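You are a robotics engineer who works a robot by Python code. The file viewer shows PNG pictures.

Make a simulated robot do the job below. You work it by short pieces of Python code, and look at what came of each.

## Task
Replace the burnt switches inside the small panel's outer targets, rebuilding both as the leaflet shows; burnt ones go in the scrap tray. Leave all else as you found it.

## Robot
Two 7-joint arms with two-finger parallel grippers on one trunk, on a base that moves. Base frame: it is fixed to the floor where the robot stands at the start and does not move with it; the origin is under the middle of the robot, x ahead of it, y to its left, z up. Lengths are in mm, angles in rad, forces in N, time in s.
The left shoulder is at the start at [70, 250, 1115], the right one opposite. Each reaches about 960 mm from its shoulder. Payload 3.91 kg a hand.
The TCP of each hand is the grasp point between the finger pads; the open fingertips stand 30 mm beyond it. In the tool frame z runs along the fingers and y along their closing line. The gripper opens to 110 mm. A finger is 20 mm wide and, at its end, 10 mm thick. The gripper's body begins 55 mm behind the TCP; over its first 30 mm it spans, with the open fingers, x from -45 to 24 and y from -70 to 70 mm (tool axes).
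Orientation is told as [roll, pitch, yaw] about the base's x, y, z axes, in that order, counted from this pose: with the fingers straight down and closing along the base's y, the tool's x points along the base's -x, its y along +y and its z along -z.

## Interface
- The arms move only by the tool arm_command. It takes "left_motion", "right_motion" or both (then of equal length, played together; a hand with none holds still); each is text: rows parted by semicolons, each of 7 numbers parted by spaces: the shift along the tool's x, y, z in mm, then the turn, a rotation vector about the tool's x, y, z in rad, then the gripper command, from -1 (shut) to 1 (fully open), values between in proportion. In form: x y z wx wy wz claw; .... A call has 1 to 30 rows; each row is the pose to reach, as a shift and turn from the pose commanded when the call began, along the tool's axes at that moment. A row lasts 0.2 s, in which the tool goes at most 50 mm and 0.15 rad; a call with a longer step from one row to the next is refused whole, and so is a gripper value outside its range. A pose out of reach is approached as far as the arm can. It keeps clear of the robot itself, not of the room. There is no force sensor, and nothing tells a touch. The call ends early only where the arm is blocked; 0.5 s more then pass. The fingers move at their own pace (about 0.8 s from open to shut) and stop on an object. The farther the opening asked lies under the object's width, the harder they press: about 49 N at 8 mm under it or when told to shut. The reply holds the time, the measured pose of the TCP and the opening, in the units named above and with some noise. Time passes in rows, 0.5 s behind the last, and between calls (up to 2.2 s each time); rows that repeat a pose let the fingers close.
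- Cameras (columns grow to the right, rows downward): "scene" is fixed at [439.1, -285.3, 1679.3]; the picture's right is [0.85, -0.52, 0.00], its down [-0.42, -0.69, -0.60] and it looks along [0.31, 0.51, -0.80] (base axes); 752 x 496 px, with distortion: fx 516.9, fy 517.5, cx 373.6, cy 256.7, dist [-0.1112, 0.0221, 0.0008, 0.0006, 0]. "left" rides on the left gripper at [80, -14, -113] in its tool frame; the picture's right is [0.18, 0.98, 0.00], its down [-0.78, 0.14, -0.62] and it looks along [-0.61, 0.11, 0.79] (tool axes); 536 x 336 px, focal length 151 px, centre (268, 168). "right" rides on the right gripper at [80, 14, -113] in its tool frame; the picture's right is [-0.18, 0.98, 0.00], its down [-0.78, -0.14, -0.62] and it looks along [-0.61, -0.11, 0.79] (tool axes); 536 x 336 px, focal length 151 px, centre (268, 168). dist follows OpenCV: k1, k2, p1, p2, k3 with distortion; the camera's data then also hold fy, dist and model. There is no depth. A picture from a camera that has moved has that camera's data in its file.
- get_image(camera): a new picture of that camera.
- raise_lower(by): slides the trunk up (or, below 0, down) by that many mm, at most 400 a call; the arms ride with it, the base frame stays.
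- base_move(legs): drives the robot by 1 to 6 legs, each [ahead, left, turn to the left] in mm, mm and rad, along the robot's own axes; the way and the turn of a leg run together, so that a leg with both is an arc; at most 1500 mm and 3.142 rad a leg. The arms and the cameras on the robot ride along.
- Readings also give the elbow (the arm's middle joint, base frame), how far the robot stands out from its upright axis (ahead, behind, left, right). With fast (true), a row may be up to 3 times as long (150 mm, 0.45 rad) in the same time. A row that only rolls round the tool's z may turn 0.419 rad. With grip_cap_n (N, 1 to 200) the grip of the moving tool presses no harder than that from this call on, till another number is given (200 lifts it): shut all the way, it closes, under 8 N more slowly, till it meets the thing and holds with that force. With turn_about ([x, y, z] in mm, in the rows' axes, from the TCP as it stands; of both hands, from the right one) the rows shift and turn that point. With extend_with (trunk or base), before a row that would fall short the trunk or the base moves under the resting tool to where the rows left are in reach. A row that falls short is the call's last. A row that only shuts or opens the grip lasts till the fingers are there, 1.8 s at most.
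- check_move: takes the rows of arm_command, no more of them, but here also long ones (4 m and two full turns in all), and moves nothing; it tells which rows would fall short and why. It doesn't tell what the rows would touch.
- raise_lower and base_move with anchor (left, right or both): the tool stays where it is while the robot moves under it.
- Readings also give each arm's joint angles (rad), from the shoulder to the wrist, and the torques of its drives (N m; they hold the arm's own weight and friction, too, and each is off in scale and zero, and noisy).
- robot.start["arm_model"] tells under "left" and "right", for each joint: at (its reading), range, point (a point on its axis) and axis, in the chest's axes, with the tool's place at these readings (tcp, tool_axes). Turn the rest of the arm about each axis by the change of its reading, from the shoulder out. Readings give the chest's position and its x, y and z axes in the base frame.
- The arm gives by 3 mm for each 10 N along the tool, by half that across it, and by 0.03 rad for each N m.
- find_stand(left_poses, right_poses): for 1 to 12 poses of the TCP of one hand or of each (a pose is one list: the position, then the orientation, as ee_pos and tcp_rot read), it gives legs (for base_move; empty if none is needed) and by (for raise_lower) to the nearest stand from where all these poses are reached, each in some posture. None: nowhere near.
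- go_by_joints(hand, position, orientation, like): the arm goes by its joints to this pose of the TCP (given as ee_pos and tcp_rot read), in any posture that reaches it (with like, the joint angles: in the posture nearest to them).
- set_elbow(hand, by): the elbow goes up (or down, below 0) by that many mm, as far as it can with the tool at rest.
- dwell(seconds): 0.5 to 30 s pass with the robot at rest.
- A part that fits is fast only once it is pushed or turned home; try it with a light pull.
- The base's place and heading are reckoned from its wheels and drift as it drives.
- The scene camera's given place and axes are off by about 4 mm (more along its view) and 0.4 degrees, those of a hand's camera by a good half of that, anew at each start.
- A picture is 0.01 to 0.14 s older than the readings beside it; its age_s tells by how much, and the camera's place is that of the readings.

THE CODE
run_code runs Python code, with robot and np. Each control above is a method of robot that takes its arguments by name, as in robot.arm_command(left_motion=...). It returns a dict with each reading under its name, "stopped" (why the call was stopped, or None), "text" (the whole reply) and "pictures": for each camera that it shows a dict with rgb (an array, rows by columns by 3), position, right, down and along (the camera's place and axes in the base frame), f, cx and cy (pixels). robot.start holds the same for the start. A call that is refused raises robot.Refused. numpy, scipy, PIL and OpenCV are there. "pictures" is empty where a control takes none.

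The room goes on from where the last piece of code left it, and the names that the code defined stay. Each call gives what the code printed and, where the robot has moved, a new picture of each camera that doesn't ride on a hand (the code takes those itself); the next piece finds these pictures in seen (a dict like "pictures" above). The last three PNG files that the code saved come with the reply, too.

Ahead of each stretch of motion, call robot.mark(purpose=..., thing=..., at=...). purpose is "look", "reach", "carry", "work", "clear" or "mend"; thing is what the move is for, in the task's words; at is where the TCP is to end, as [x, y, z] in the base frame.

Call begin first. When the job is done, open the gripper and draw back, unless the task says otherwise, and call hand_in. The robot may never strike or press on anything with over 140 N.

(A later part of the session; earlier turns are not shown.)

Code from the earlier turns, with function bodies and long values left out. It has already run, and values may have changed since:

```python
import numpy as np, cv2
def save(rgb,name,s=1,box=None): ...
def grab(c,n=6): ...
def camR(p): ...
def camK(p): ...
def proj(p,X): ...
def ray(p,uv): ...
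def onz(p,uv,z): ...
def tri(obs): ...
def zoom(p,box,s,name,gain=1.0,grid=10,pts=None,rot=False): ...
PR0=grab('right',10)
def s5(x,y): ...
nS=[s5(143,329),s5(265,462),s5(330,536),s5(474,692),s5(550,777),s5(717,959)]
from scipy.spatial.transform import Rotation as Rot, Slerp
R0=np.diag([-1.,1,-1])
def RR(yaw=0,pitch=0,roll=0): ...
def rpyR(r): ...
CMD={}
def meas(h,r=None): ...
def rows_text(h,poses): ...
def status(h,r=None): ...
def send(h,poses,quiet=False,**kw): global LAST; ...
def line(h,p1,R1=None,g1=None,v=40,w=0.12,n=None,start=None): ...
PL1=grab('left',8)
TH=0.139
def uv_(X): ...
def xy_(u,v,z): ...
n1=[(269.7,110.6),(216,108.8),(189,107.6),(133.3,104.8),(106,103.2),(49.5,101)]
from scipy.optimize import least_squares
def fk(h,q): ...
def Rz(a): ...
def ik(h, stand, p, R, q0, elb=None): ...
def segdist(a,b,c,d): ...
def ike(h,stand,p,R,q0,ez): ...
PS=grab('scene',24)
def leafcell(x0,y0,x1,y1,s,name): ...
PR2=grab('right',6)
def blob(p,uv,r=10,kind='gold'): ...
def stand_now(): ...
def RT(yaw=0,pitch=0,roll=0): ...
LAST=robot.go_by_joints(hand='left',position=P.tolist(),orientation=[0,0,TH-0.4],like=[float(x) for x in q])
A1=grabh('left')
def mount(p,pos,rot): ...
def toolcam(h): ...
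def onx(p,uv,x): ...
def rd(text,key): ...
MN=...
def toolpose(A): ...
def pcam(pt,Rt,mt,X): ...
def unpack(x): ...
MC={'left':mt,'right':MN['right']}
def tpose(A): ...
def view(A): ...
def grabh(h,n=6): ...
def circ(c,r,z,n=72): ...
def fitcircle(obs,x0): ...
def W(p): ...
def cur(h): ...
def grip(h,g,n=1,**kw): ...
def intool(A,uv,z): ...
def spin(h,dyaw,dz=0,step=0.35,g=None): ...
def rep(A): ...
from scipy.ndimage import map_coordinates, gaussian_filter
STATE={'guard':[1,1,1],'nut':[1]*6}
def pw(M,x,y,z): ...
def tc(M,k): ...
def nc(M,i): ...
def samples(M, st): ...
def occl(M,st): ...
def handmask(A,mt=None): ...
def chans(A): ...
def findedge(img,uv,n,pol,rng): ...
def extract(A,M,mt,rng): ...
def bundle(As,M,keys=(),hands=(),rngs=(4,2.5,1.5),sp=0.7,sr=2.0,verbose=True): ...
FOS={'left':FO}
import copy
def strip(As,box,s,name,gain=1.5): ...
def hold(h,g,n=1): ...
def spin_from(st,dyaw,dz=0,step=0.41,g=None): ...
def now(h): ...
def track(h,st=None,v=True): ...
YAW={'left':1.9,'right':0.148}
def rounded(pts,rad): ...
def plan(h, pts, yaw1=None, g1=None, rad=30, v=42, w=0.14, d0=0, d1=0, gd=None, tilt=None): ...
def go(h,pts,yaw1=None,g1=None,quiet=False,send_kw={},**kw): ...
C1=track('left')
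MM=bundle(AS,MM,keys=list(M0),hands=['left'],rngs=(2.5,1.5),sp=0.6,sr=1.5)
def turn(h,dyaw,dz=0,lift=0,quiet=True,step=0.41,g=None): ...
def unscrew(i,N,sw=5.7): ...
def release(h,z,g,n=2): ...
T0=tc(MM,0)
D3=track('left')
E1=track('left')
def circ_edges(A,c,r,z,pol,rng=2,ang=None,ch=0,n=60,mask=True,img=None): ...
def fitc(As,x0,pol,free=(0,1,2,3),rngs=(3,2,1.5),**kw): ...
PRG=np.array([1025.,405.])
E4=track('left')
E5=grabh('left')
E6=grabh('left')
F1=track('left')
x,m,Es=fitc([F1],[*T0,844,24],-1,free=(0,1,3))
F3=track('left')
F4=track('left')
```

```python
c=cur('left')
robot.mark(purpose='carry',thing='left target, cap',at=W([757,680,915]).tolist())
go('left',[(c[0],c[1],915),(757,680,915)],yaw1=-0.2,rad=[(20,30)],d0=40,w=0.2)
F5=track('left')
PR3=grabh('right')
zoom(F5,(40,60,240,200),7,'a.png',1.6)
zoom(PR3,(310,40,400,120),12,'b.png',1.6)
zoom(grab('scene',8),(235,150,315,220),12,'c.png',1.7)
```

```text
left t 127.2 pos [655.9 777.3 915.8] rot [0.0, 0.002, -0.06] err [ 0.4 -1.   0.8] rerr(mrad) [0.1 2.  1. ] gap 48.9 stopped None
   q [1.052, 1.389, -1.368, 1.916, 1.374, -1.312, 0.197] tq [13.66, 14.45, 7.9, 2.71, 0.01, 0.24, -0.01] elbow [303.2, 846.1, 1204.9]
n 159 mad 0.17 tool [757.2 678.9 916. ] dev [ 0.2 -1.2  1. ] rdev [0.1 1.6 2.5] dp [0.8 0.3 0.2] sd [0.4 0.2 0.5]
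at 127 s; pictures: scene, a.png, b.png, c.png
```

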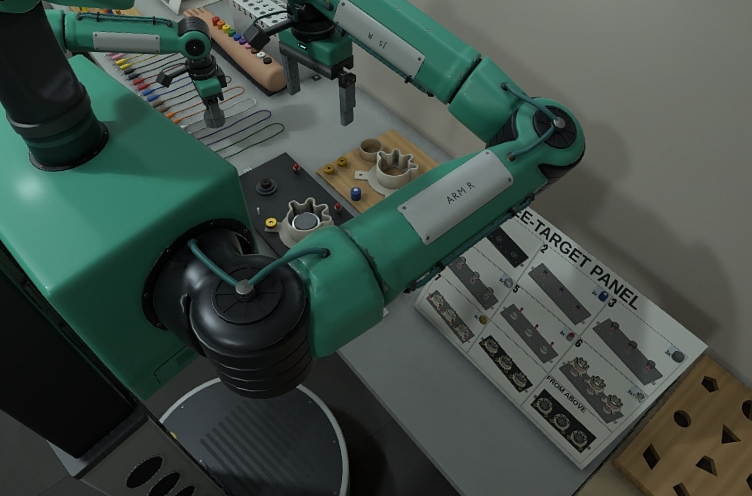

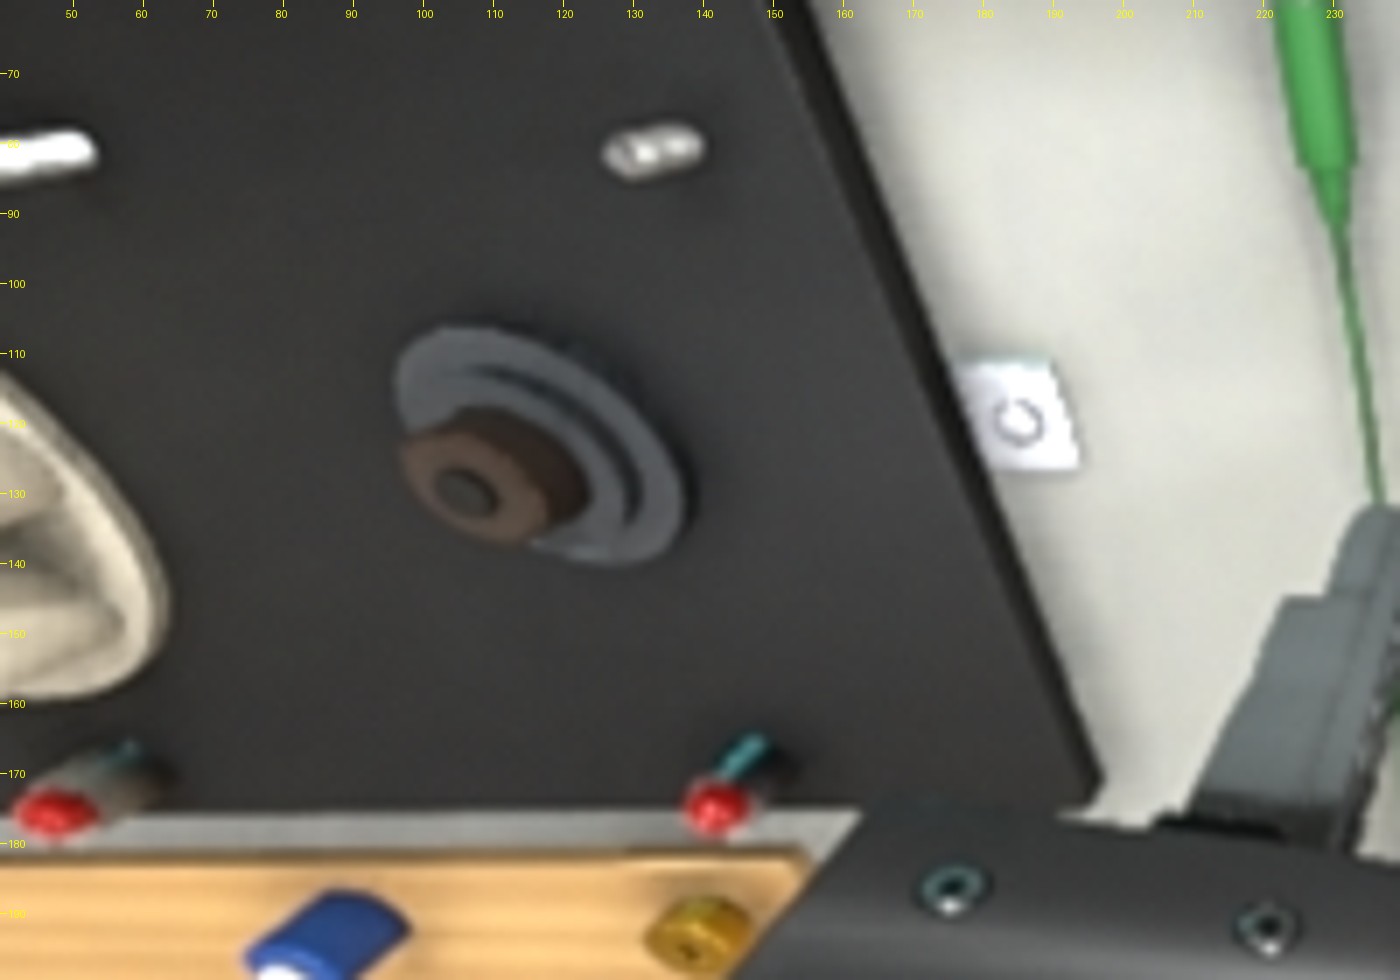

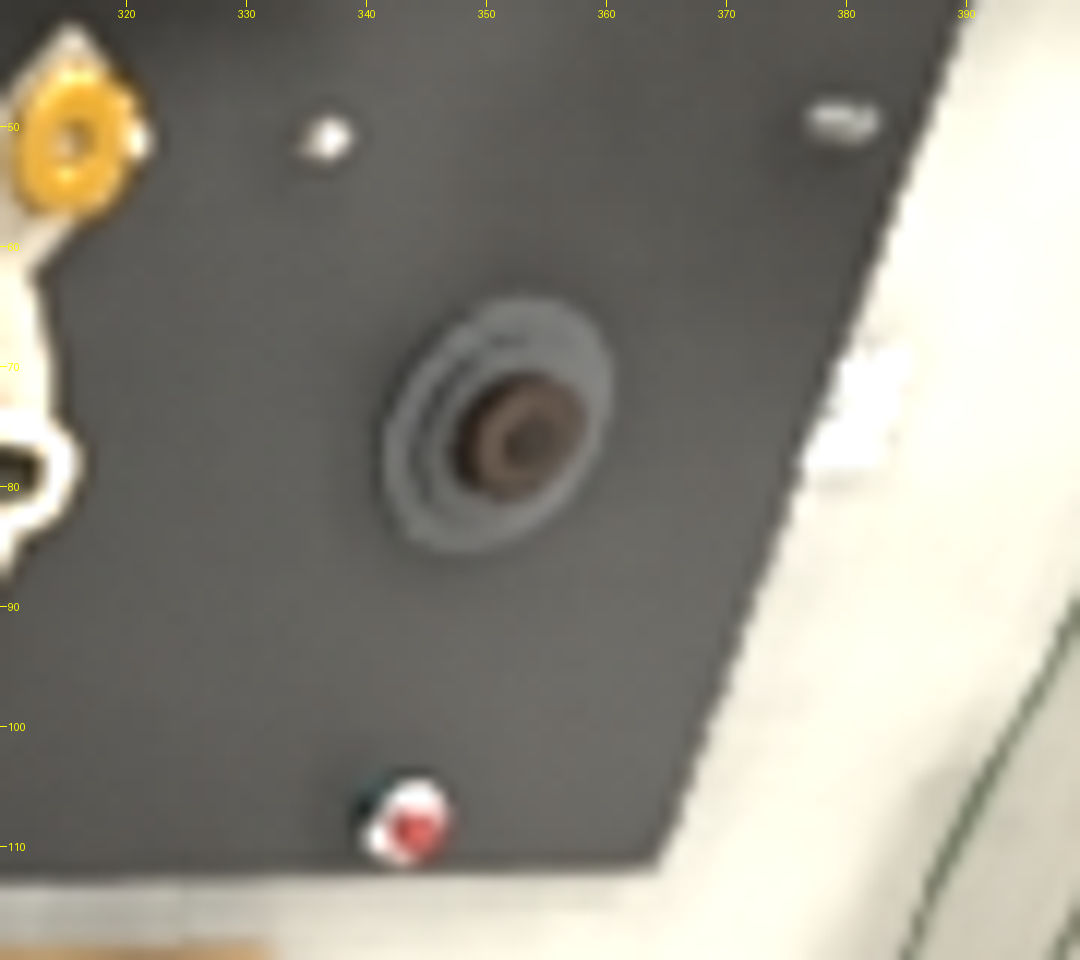

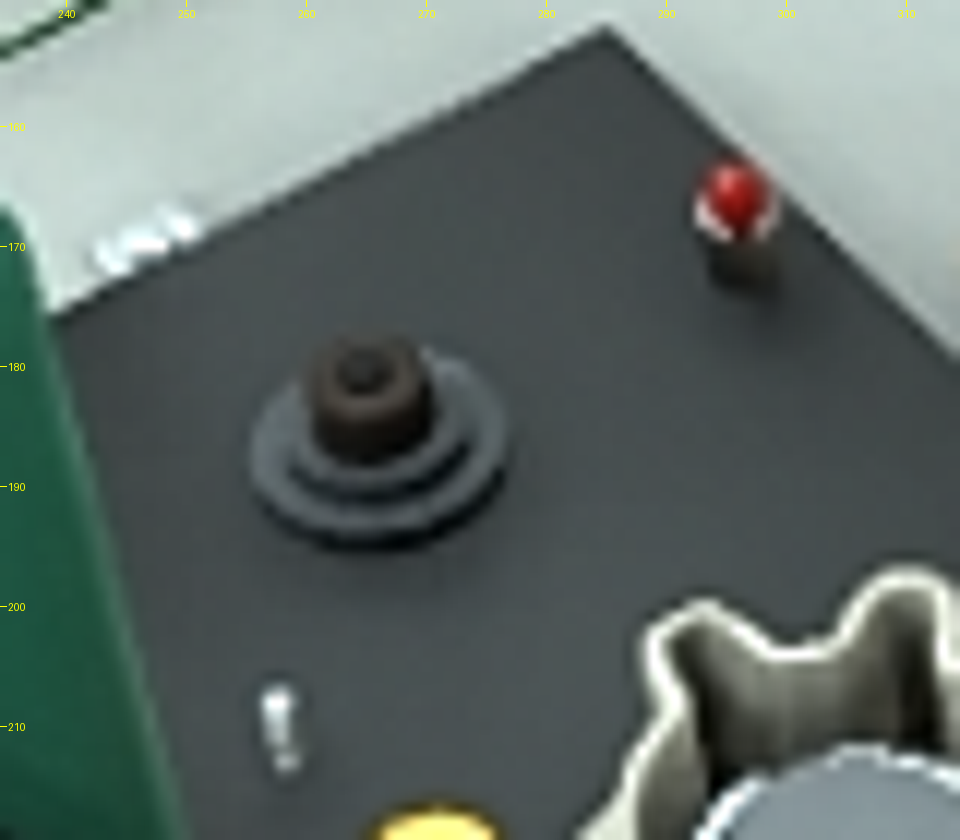

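```python
Vv=view(F5)
def fitpts(Vv,pts,c,x0):
    s=least_squares(lambda x:np.linalg.norm(onz(Vv,pts,x[0])[:,:2]-c,axis=1)-x[1],x0);return s.x,s.fun
print('outer disc',fitpts(Vv,[(95.8,114),(107,106),(122,112),(137,129),(128,140),(118,138.7)],T0,[818,25]))
print('collar',fitpts(Vv,[(107,113.3),(115,115.7),(124,122.7),(128.7,132)],T0,[824,17]))
print('switch',fitpts(Vv,[(96.7,125),(103,121),(112,124.5),(118,132),(112,137.3),(102,133.5)],T0,[838,12]))
print('plunger',onz(Vv,[(105.5,130)],840),onz(Vv,[(105.5,130)],838))
ST=stand_now()
np.set_printoptions(precision=2)
qR=np.array(LAST['right_joint angles'])
for p in [(*T0,960),(*T0,857)]:
    for ez in (1120,1170,1220):
        q,e,pts=ike('right',ST,p,RR(0.3),qR,ez);print(p,ez,q,round(e,1),pts[3])
np.set_printoptions(precision=1)
print(LAST['right_ee_pos'],LAST['right_tcp_rot'])
CMD['right']=dict(p=np.array([735.7,338.0,1198.7]),R=RR(0.287),g=110.);YAW['right']=0.287-TH
rows,y=plan('right',[(*T0,980),(*T0,857)],yaw1=0.3)
print(robot.check_move(right_motion=rows_text('right',rows))['text'])
```

```text
outer disc (array([818.2,  25.7]), array([-1.6, -0.7, -0.7,  1.4,  0.6,  1.1]))
collar (array([823.5,  17.9]), array([-1. , -0.4,  0.1,  1.3]))
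switch (array([834.9,  12.4]), array([-1.4, -1.6,  0.2,  1.2,  0.7,  0.8]))
plunger [[756.9 465.  840. ]] [[757.7 462.7 838. ]]
(np.float64(757.0123150056937), np.float64(461.86191122847225), 960) 1120 [ 1.21 -0.31 -1.48  1.3  -1.95  1.67 -1.72] 0.0 [ 794.02   94.42 1120.02]
(np.float64(757.0123150056937), np.float64(461.86191122847225), 960) 1170 [ 1.36 -0.31 -1.63  1.3  -1.76  1.53 -1.68] 0.0 [ 808.8    95.53 1169.99]
(np.float64(757.0123150056937), np.float64(461.86191122847225), 960) 1220 [ 1.5  -0.33 -1.77  1.3  -1.58  1.38 -1.66] 0.0 [ 812.65  102.29 1219.97]
(np.float64(757.0123150056937), np.float64(461.86191122847225), 857) 1120 [ 1.23 -0.33 -1.76  1.18 -1.85  1.39 -1.73] 0.0 [ 790.55  100.15 1119.99]
(np.float64(757.0123150056937), np.float64(461.86191122847225), 857) 1170 [ 1.37 -0.37 -1.93  1.18 -1.64  1.24 -1.7 ] 0.0 [ 797.19  114.65 1169.96]
(np.float64(757.0123150056937), np.float64(461.86191122847225), 857) 1220 [ 1.4  -0.38 -1.97  1.18 -1.59  1.2  -1.7 ] 0.1 [ 797.05  118.56 1180.87]
[734.5, 337.6, 1198.6] [-0.001, 0.001, 0.287]
every row is in reach
at 127 s; pictures: scene
```

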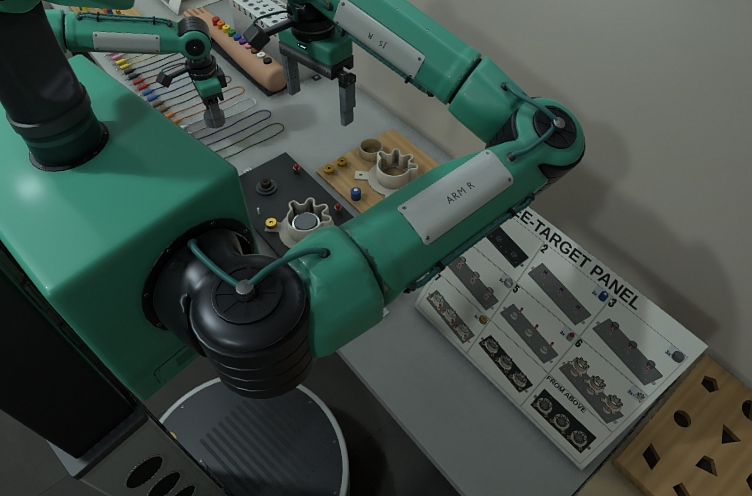

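```python
robot.mark(purpose='reach',thing='burnt switch of the left target',at=W([*T0,856]).tolist())
PR3['cmd']=dict(CMD['right']);PR3['st']=copy.deepcopy(STATE)
go('right',[(*T0,1040),(*T0,960)],yaw1=0.3,g1=60,rad=[(120,70)])
G1=grabh('right');G1['st']=copy.deepcopy(STATE)
go('right',[(*T0,895)],g1=40,v=30)
G2=grabh('right');G2['st']=copy.deepcopy(STATE)
rep(G1);rep(G2)
zoom(G1,(0,0,536,230),3,'a.png',1.2,grid=20)
zoom(G2,(200,80,340,200),9,'b.png',1.6)
zoom(G1,(200,80,340,200),9,'c.png',1.6)
```

```text
right t 130.4 pos [686.  558.7 961.6] rot [-0.005, 0.002, 0.443] err [ 0.3 -3.6  1.6] rerr(mrad) [-5.4 -0.3  4. ] gap 60.5 stopped None
   q [1.464, -0.302, -1.712, 1.335, -1.646, 1.443, -1.648] tq [22.96, -0.54, 4.78, -0.04, -0.26, -0.21, 0.06] elbow [795.1, 206.1, 1204.4]
right t 131.7 pos [686.9 558.6 896.5] rot [-0.004, -0.001, 0.443] err [ 1.2 -3.7  1.5] rerr(mrad) [-3.2 -2.6  4. ] gap 40.3 stopped None
   q [1.375, -0.316, -1.801, 1.279, -1.709, 1.36, -1.665] tq [22.26, -1.54, 4.23, 0.69, -0.33, -0.38, 0.05] elbow [786.9, 209.1, 1168.4]
   tool [756.4 458.4 960.9] dev [-0.6 -3.5  0.9] rdev [-7.8  0.9  4. ]
   tool [757.  458.5 895.5] dev [ 0.  -3.4  0.5] rdev [-3.  -1.4  3.3]
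at 132 s; pictures: scene, a.png, b.png, c.png
```

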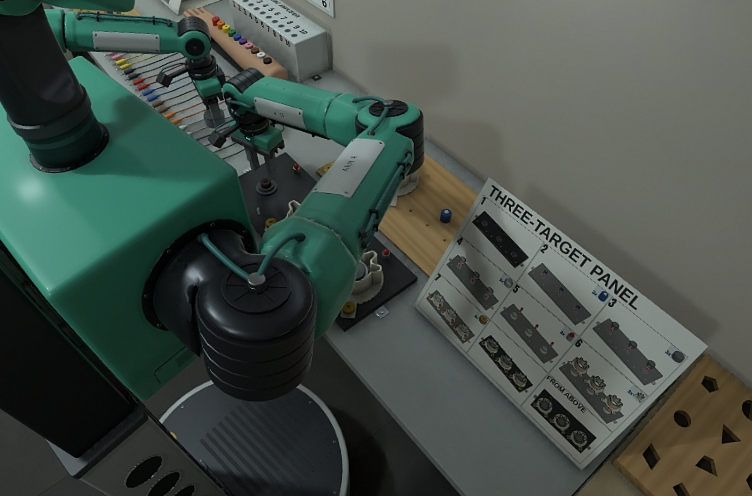

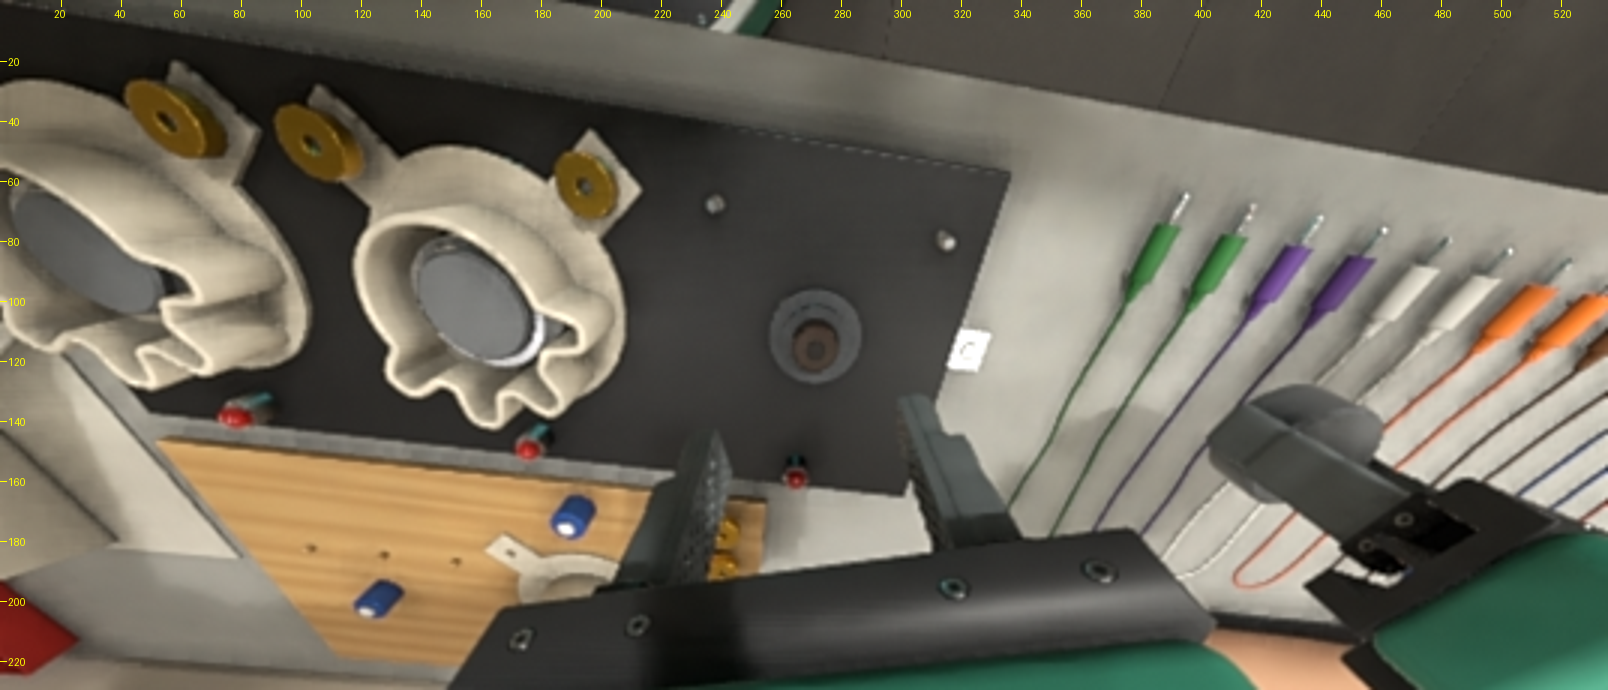

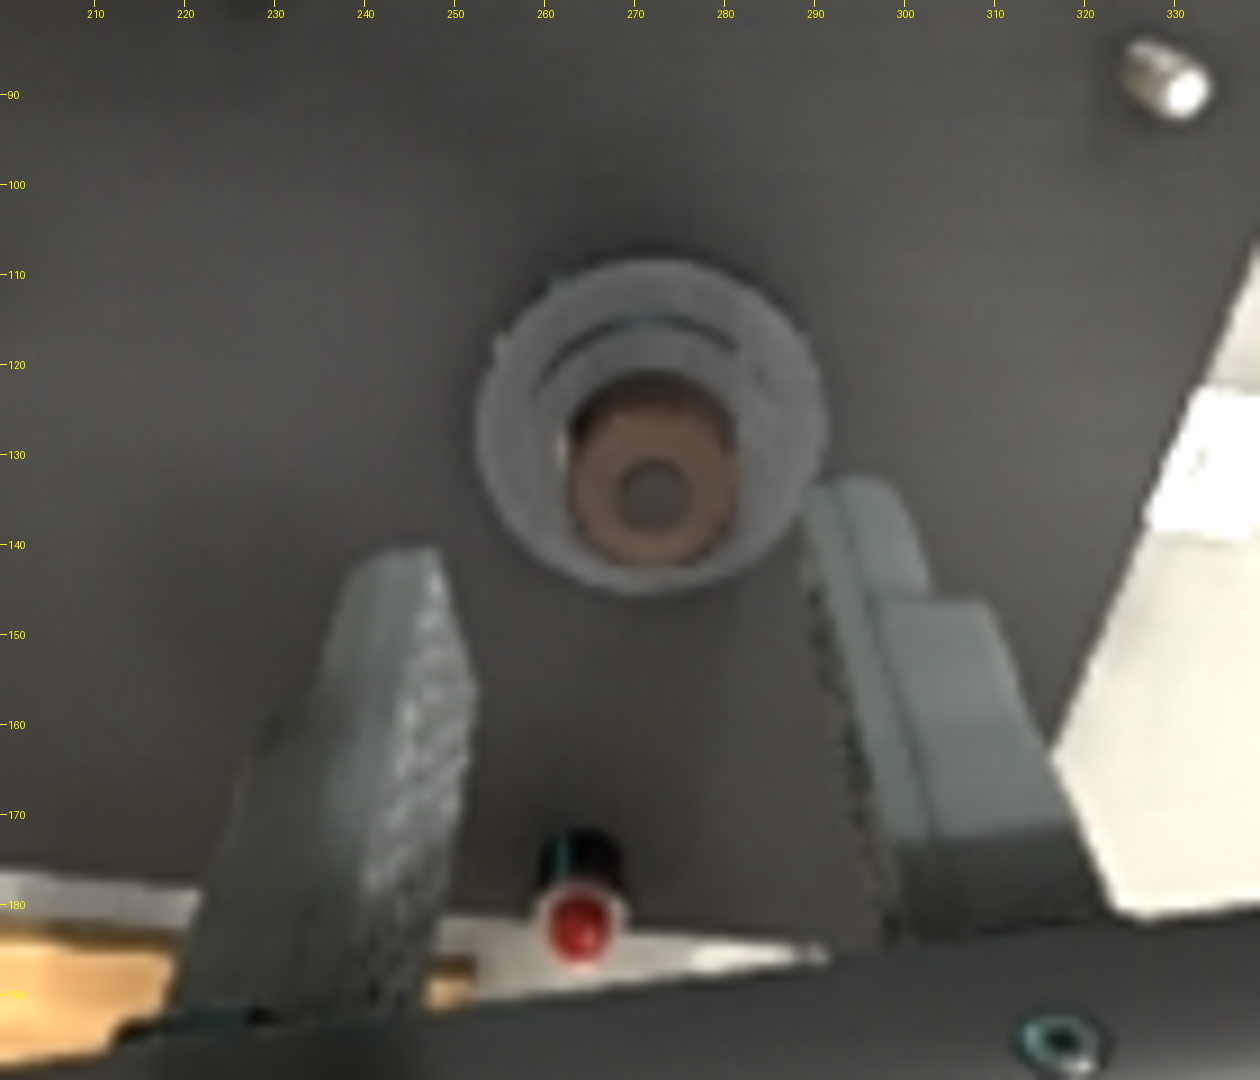

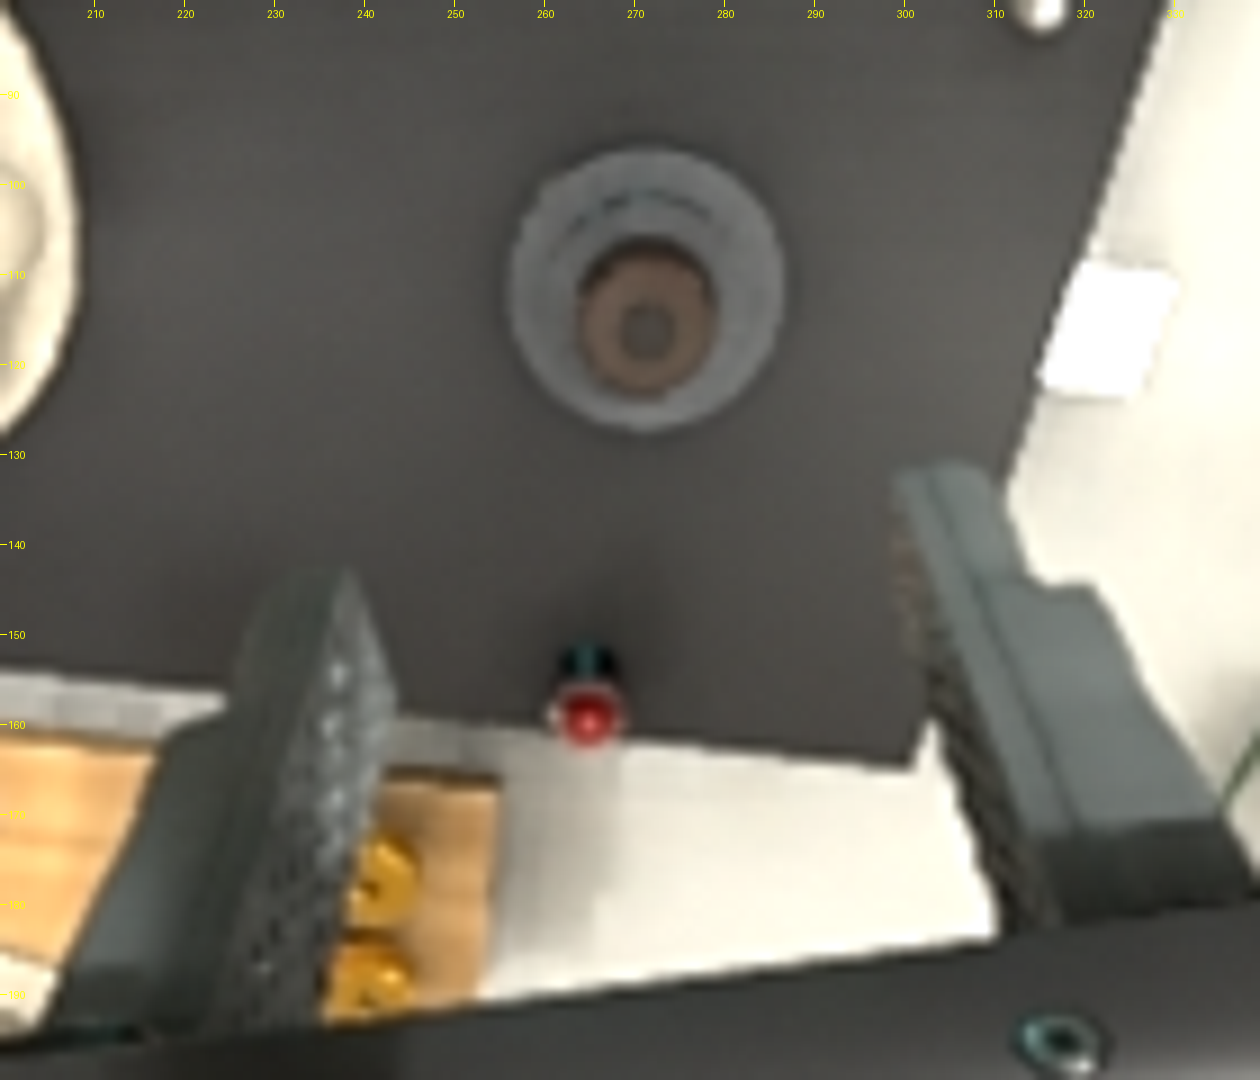

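```python
np.set_printoptions(precision=2)
ms=[mount(A,A['tp'],Rot.from_matrix(A['tR']@R0).as_euler('xyz')) for A in (G1,G2,PR3)]+[mount(PR0,[423.2,30.5,1074.3],[-0.001,0.004,0]),mount(PR2,[735.7,338.0,1198.2],[-0.004,0.001,0.287])]
print([m[0] for m in ms])
MN['right']=(np.mean([m[0] for m in ms],0),Rot.from_matrix([m[1] for m in ms]).mean().as_matrix());MC['right']=MN['right']
FOS['right']=[((10,-20,30),(248,140.5)),((10,20,30),(289,133.5)),((10,-30.1,30),(238.3,142.3)),((10,30.1,30),(299,131.7))]
bundle([PR3,G1,G2],MM,hands=['right'],rngs=(5,3,2,1.5))
for h in MC: print(h,[(pcam(np.zeros(3),np.eye(3),MC[h],np.array(P_,float))[0]-uv).round(1).tolist() for P_,uv in FOS[h]])
x,m,Es=fitc([G1,G2,F5],[*T0,818,25],-1,ang=list(range(30,331,6)));print('disc',x,m)
for A in(G1,G2,F5): A['br']=gaussian_filter(A['rgb'][...,0]-A['rgb'][...,2],.5)
print('plunger',tri([(view(G1),(271.4,116.3)),(view(G2),(272.2,134.5)),(view(F5),(105.5,130))]))
print('top',fitcircle([(view(G2),[(262.6,133),(281.8,133),(272,142.6),(272,124.5),(265.2,139.8),(279,139.8)]),(view(F5),[(96.7,125),(103,121),(112,124.5),(118,132),(112,137.3),(102,133.5)])],[*T0,836,12]))
np.set_printoptions(precision=1)
```

```text
[array([  80.56,   14.64, -112.31]), array([  81.12,   14.96, -111.74]), array([  79.38,   13.58, -114.43]), array([  79.95,   13.59, -113.29]), array([  80.93,   13.28, -114.87])]
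mount [-2.93 -1.43  3.69  0.43  3.81  2.58]
n 566 mad 0.18 tool [ 774.89  232.45 1199.13] dev [-0.55 -0.36  0.43] rdev [-0.95  0.83  1.65] dp [ 0.2   0.05 -0.  ] sd [0.56 0.51 0.45]
n 343 mad 0.22 tool [756.91 458.86 961.44] dev [-0.11 -3.01  1.44] rdev [-7.92  0.46  3.54] dp [0.33 0.51 0.39] sd [0.33 0.3  0.43]
n 246 mad 0.20 tool [757.03 458.72 896.55] dev [ 0.02 -3.14  1.55] rdev [-2.77 -2.3   1.88] dp [-0.15  0.29  0.83] sd [0.29 0.26 0.4 ]
left [[1.2, 0.6], [-1.0, -0.2], [0.7, 0.5], [-0.3, 0.2]]
right [[0.8, -0.3], [-1.2, 0.1], [1.0, -0.5], [-1.0, 0.2]]
disc [758.68 461.63 816.93  25.39] 0.1921376161159607
plunger (array([758.08, 461.67, 837.09]), [array([0.15, 0.09]), array([-0.18, -0.1 ]), array([-0.03, -0.02])])
top (array([758.54, 461.99, 834.43,  12.12]), array([-0.37, -0.38, -0.09, -0.31, -0.27, -0.26,  0.07, -0.13,  0.6 ,  0.43, -0.27,  0.98]))
at 132 s; pictures: none, as the robot has not moved
```

```python
CMD['right']['p']=CMD['right']['p']+W([0,-2.8,1.0]);CMD['right']['R']=Rot.from_rotvec([-0.003,-0.001,0.002]).as_matrix()@CMD['right']['R']
S0=np.array([758.3,461.8])
go('right',[(*S0,875),(*S0,855)],g1=36,v=20,rad=8)
G3=track('right')
grip('right',0)
G4=track('right')
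robot.mark(purpose='work',thing='burnt switch of the left target',at=W([*S0,865]).tolist())
go('right',[(*S0,860)],v=8)
G5=track('right')
strip([G3,G4,G5],(235,110,305,180),7,'a.png',1.6)
```

```text
right t 132.6 pos [687.5 561.7 855.8] rot [-0.002, 0.0, 0.443] err [ 0.5 -0.7  0.8] rerr(mrad) [-1.8 -0.9  4. ] gap 36.6 stopped None
   q [1.316, -0.335, -1.85, 1.211, -1.738, 1.309, -1.693] tq [20.36, -2.14, 3.05, 0.9, -0.22, -0.03, 0.03] elbow [775.9, 214.3, 1144.1]
n 156 mad 0.17 tool [758.3 460.7 856.7] dev [-0.  -1.1  1.7] rdev [-1.9 -0.4  2.2] dp [-0.1 -0.6  1.2] sd [0.1 0.1 0.2]
right t 133.1 pos [687.1 562.6 856.2] rot [-0.002, -0.001, 0.442] err [0.1 0.2 1.2] rerr(mrad) [-1.4 -1.8  3. ] gap 22.4 stopped None
   q [1.314, -0.337, -1.848, 1.21, -1.738, 1.307, -1.695] tq [20.76, -1.7, 2.98, 0.54, -0.27, -0.01, 0.08] elbow [777.7, 215.1, 1147.3]
n 161 mad 0.20 tool [758.1 461.8 856.6] dev [-0.2 -0.   1.6] rdev [ 0.9 -0.5  2.1] dp [ 0.4 -0.4  1. ] sd [0.1 0.1 0.2]
right t 133.8 pos [686.4 561.8 859.9] rot [-0.002, 0.001, 0.442] err [-0.6 -0.6 -0.1] rerr(mrad) [-2.2  0.1  3. ] gap 22.4 stopped None
   q [1.319, -0.337, -1.845, 1.211, -1.735, 1.314, -1.693] tq [22.25, -2.65, 4.1, 0.8, -0.21, -0.09, 0.06] elbow [777.3, 212.5, 1149.5]
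n 168 mad 0.19 tool [758.3 462.  860. ] dev [0.  0.2 0. ] rdev [-1.1 -0.6  2.1] dp [0.2 1.3 0.4] sd [0.1 0.1 0.2]
at 134 s; pictures: scene, a.png
```

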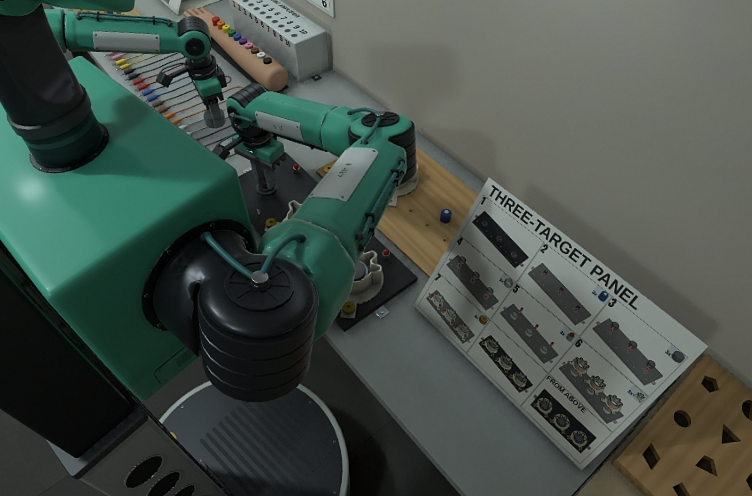

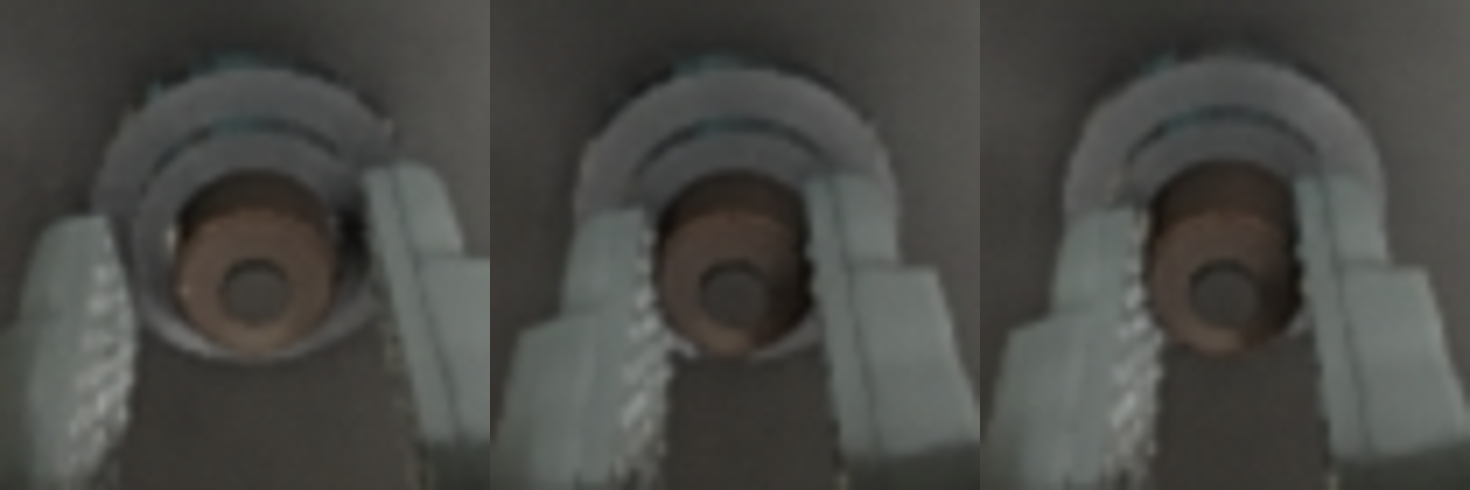

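```python
robot.mark(purpose='carry',thing='burnt switch of the left target',at=W([1095,-260,865]).tolist())
go('right',[(*S0,915)],v=25)
G6=track('right')
FL=grabh('left');FL['st']=copy.deepcopy(STATE);bundle([FL],MM)
zoom(FL,(60,80,200,180),8,'a.png',1.6)
zoom(PR3,(0,90,230,215),6,'b.png',1.3)
zoom(A1,(0,170,150,336),7,'c.png',1.3)
```

```text
right t 134.9 pos [684.1 563.8 914.7] rot [-0.001, 0.002, 0.442] err [-2.9  1.4 -0.3] rerr(mrad) [-1.8  1.4  3. ] gap 22.4 stopped None
   q [1.403, -0.325, -1.777, 1.279, -1.684, 1.381, -1.665] tq [22.66, -1.71, 4.38, -0.06, -0.25, -0.12, 0.0] elbow [788.8, 210.1, 1180.0]
n 290 mad 0.19 tool [756.7 463.6 915.7] dev [-1.6  1.8  0.7] rdev [-3.9  1.4  1.7] dp [0.4 0.  1.2] sd [0.2 0.2 0.2]
n 138 mad 0.17 tool [757.2 679.1 915.5] dev [ 0.2 -0.9  0.4] rdev [-0.2  0.8  2.1] dp [0.2 0.6 0.3] sd [0.3 0.2 0.5]
at 135 s; pictures: scene, a.png, b.png, c.png
```

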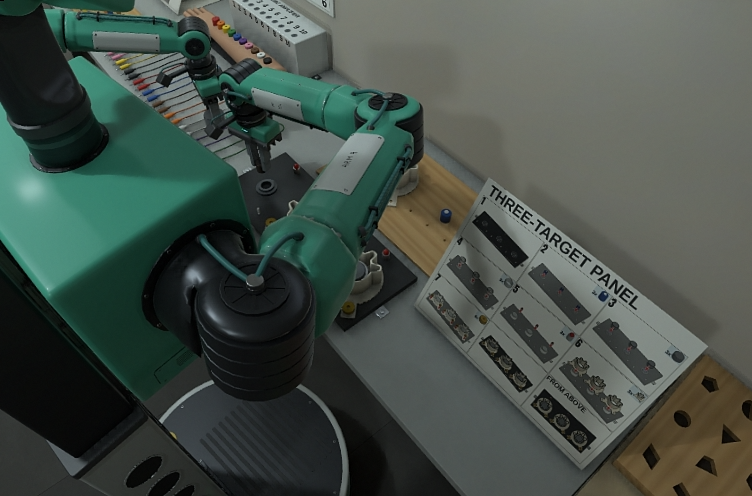

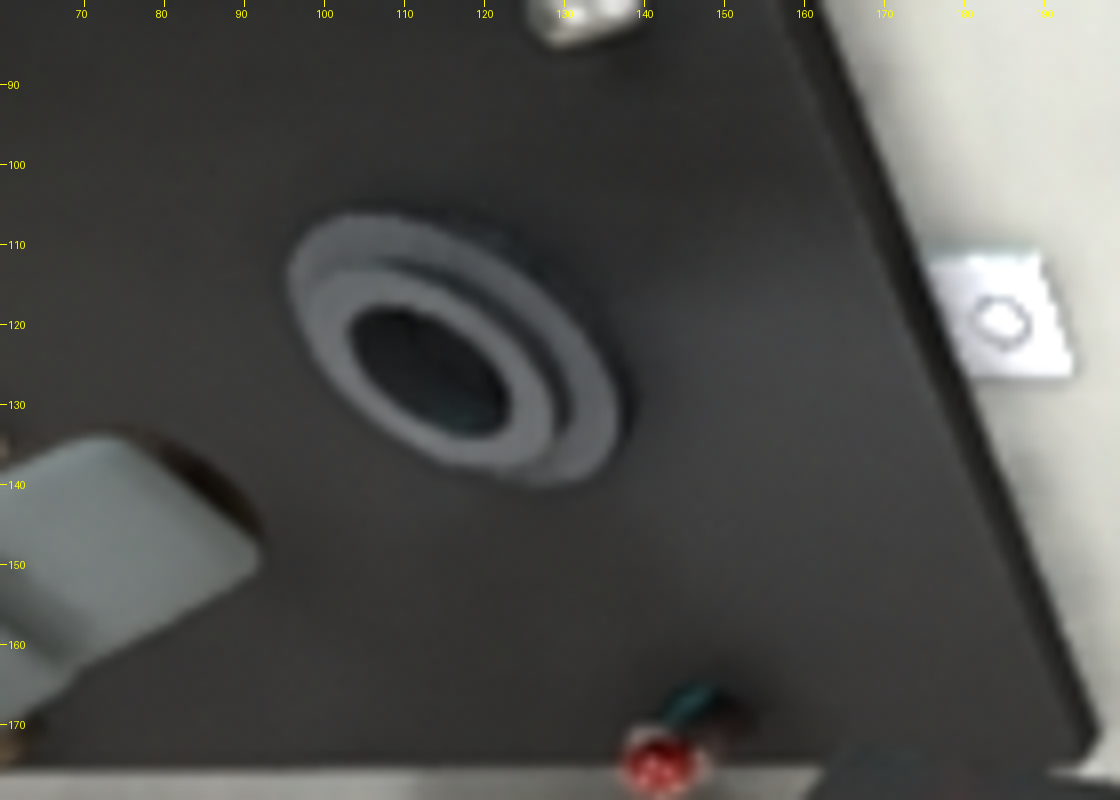

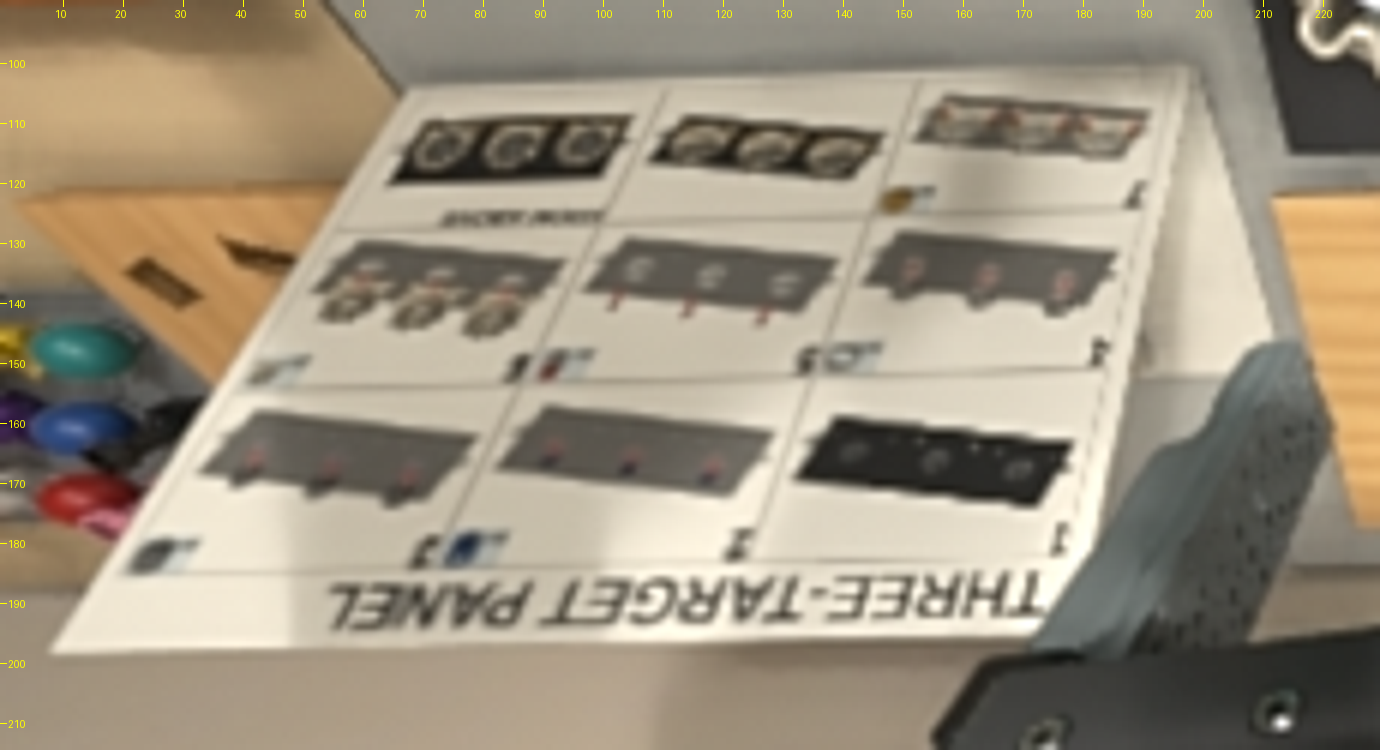

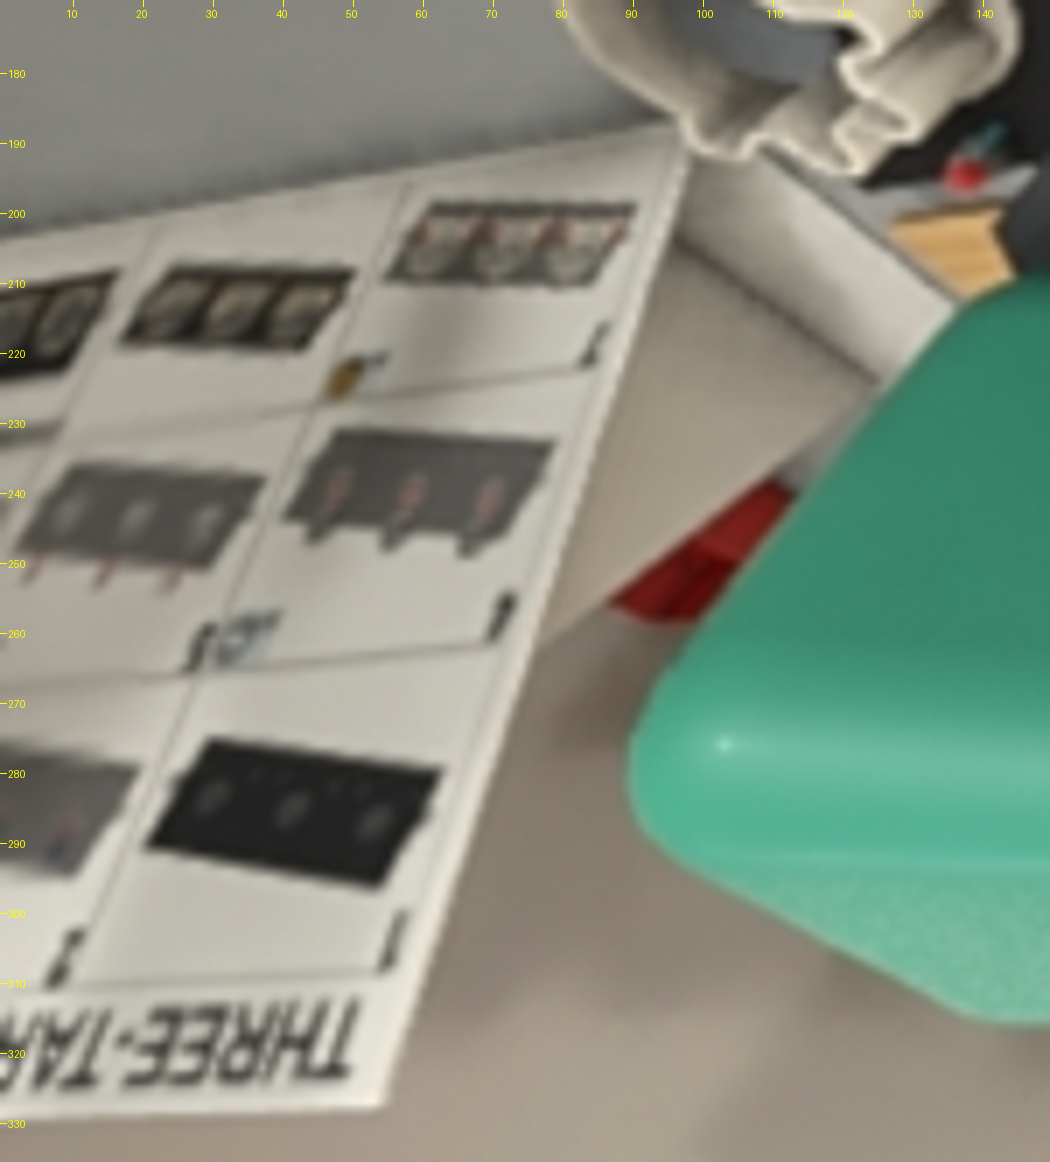

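```python
def refit(P,pts3,pts2,sp=5.,sr=8.):
    o=Rz(-TH)@np.array(P['position']);Rc=Rz(-TH)@camR(P).T
    def mk(x):
        R=Rot.from_rotvec(x[3:]/1000).as_matrix()@Rc;d=dict(P);d.update(position=o+x[:3],right=R[:,0],down=R[:,1],along=R[:,2]);return d
    s=least_squares(lambda x:np.r_[((proj(mk(x),pts3)-pts2)/0.3).ravel(),x[:3]/sp,x[3:]/sr],np.zeros(6))
    print(s.x,np.abs(s.fun[:-6]).max()*.3);return mk(s.x)
P3=[[*nc(MM,i),832] for i in range(6)]
SC=refit(PS,P3+[[881.5,443.6,808.5],pw(MM,MM['back'],MM['hl'],812.7),pw(MM,MM['back'],-MM['hl'],812.7)],nS+[(315.5,170.5),(285,151.5),(417,277)],10,10)
VL1=refit(PL1,P3+[pw(MM,MM['back'],MM['hl'],812.7)],n1+[(275,166.5)],10,10)
print('top left',tri([(SC,(489,177)),(view(A1),(54.7,327.5))]))
print('top right',tri([(SC,(708,346)),(view(PR3),(8,198.3))]))
print('bottom',tri([(SC,(414,305)),(view(PR3),(197,101))]),tri([(SC,(583,469)),(view(PR3),(67.5,104))]))
for z in(800,803):
    print('wall',onz(view(E5),[(358,195),(505,10)],z),onz(view(PR3),[(220,184)],z))
    print('tray bottom',onz(VL1,[(61.5,204.5),(76.5,216.5)],z),onz(view(G1),[(25,213)],z),onz(view(C1),[(85,258.7),(58,266)],z))
    print('stand',onz(VL1,[(115,193),(87.5,191)],z),onz(view(G1),[(80,186),(40,180)],z))
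print('tray far-left bottom',tri([(VL1,(76.5,216.5)),(view(G1),(25.5,213))]))
print('tray near-left top',tri([(VL1,(48,211.5)),(view(C1),(73,274))]))
print('tray far-left top',tri([(VL1,(67,225.5)),(view(G1),(10,224.5))]))
print('tray top',onz(view(C1),[(73,274),(48,279),(83,287.7)],838),onz(VL1,[(48,211.5),(67,225.5),(33,225)],838))
```

```text
[ 5.8 -8.7  0.2  1.1 -8.1 -6.8] 0.8711671483116562
[ 7.1  4.1  7.1 -3.3 -1.9 -3.8] 0.4176603856418524
top left (array([ 961.3,    9.2, 1064.7]), [array([ 0.2, -0.6]), array([-0. , -0.6])])
top right (array([ 959.4, -410. , 1063.5]), [array([ 0., -0.]), array([ 0., -0.])])
bottom (array([811.1,   7.7, 808.3]), [array([ 0.6, -0.3]), array([ 0. , -0.5])]) (array([ 810.3, -409.6,  805.8]), [array([-0.9,  0.7]), array([0.1, 0.6])])
wall [[1182.4  334.7  800. ]
 [1179.3  538.   800. ]] [[1176.7   -6.1  800. ]]
tray bottom [[1077.5 -232.   800. ]
 [1152.7 -233.   800. ]] [[1149.8 -232.8  800. ]] [[1049.3 -214.4  800. ]
 [1048.4 -345.9  800. ]]
stand [[1006.4    2.2  800. ]
 [ 999.9  -85.2  800. ]] [[1004.9    6.3  800. ]
 [ 995.4  -79.4  800. ]]
wall [[1179.2  337.5  803. ]
 [1176.1  537.   803. ]] [[1173.8   -4.7  803. ]]
tray bottom [[1073.4 -225.6  803. ]
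 [1148.  -226.7  803. ]] [[1144.6 -225.3  803. ]] [[1045.6 -203.3  803. ]
 [1044.8 -332.6  803. ]]
stand [[1002.9    6.5  803. ]
 [ 996.5  -80.1  803. ]] [[1001.3   11.2  803. ]
 [ 991.9  -73.5  803. ]]
tray far-left bottom (array([1151.5, -232.7,  799.8]), [array([-0.1, -0.2]), array([0.1, 0.3])])
tray near-left top (array([1054.1, -213.2,  840.7]), [array([ 0.6, -1.5]), array([-0.3,  2.1])])
tray far-left top (array([1167.7, -251.6,  829.6]), [array([-0.1, -0.2]), array([0.1, 0.3])])
tray top [[1049.2 -207.1  838. ]
 [1043.9 -313.1  838. ]
 [1133.7 -315.5  838. ]] [[1066.9 -229.   838. ]
 [1154.5 -232.5  838. ]
 [1156.3 -359.3  838. ]]
at 135 s; pictures: none, as the robot has not moved
```

```python
def armpts(h):
    c=np.array(LAST['chest position']);Rc=np.array(LAST['chest axes']).T
    P,Rm,pts=fk(h,np.array(LAST[h+'_joint angles']))
    return uv_(pts@Rc.T+c),uv_(Rc@P+c)[0]
EDGE=(np.array([961,10,1064.5]),np.array([960,-410,1064.5]))
def clr(h='right'):
    pts,P=armpts(h);d=pts[5]-pts[4];a=pts[5]-d/np.linalg.norm(d)*370
    t=np.linspace(0,1,300)[:,None];A=a+t*(pts[5]-a);B=EDGE[0]+t*(EDGE[1]-EDGE[0])
    print('   forearm-leaflet',np.min(np.linalg.norm(A[:,None]-B[None],axis=2)).round(0),'elbow',pts[3],'wrist',pts[5],'fk tcp',P,'slope',np.degrees(np.arcsin(-d[2]/np.linalg.norm(d))).round(0))
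TR=np.array([1102.,-268.])
rows,y=plan('right',[(*S0,1000),(1095,200,1020),(TR[0],-180,1020)],yaw1=-1.57,rad=[(60,90),(130,130)],d0=30,d1=230,v=48)
print(len(rows),robot.check_move(right_motion=rows_text('right',rows))['text'])
send('right',rows);YAW['right']=y
clr()
H1=grabh('right')
zoom(H1,(0,0,536,336),3,'a.png',1.4,grid=20)
```

```text
22 every row is in reach
right t 140.3 pos [1111.8  -26.1 1018. ] rot [-0.003, -0.002, -1.435] err [-4.5 -0.5 -2. ] rerr(mrad) [-2.4  2.7 -4. ] gap 22.4 stopped None
   q [1.538, 0.909, -1.613, 1.318, -1.576, 1.501, -1.012] tq [24.39, 0.65, 4.64, -0.79, -0.33, -0.15, 0.09] elbow [812.9, -251.9, 1238.5]
   forearm-leaflet 157.0 elbow [ 771.6 -359.8 1236.5] wrist [1095.5 -181.6 1210.3] fk tcp [1095.3 -181.8 1020.3] slope 4.0
at 140 s; pictures: scene, a.png
```

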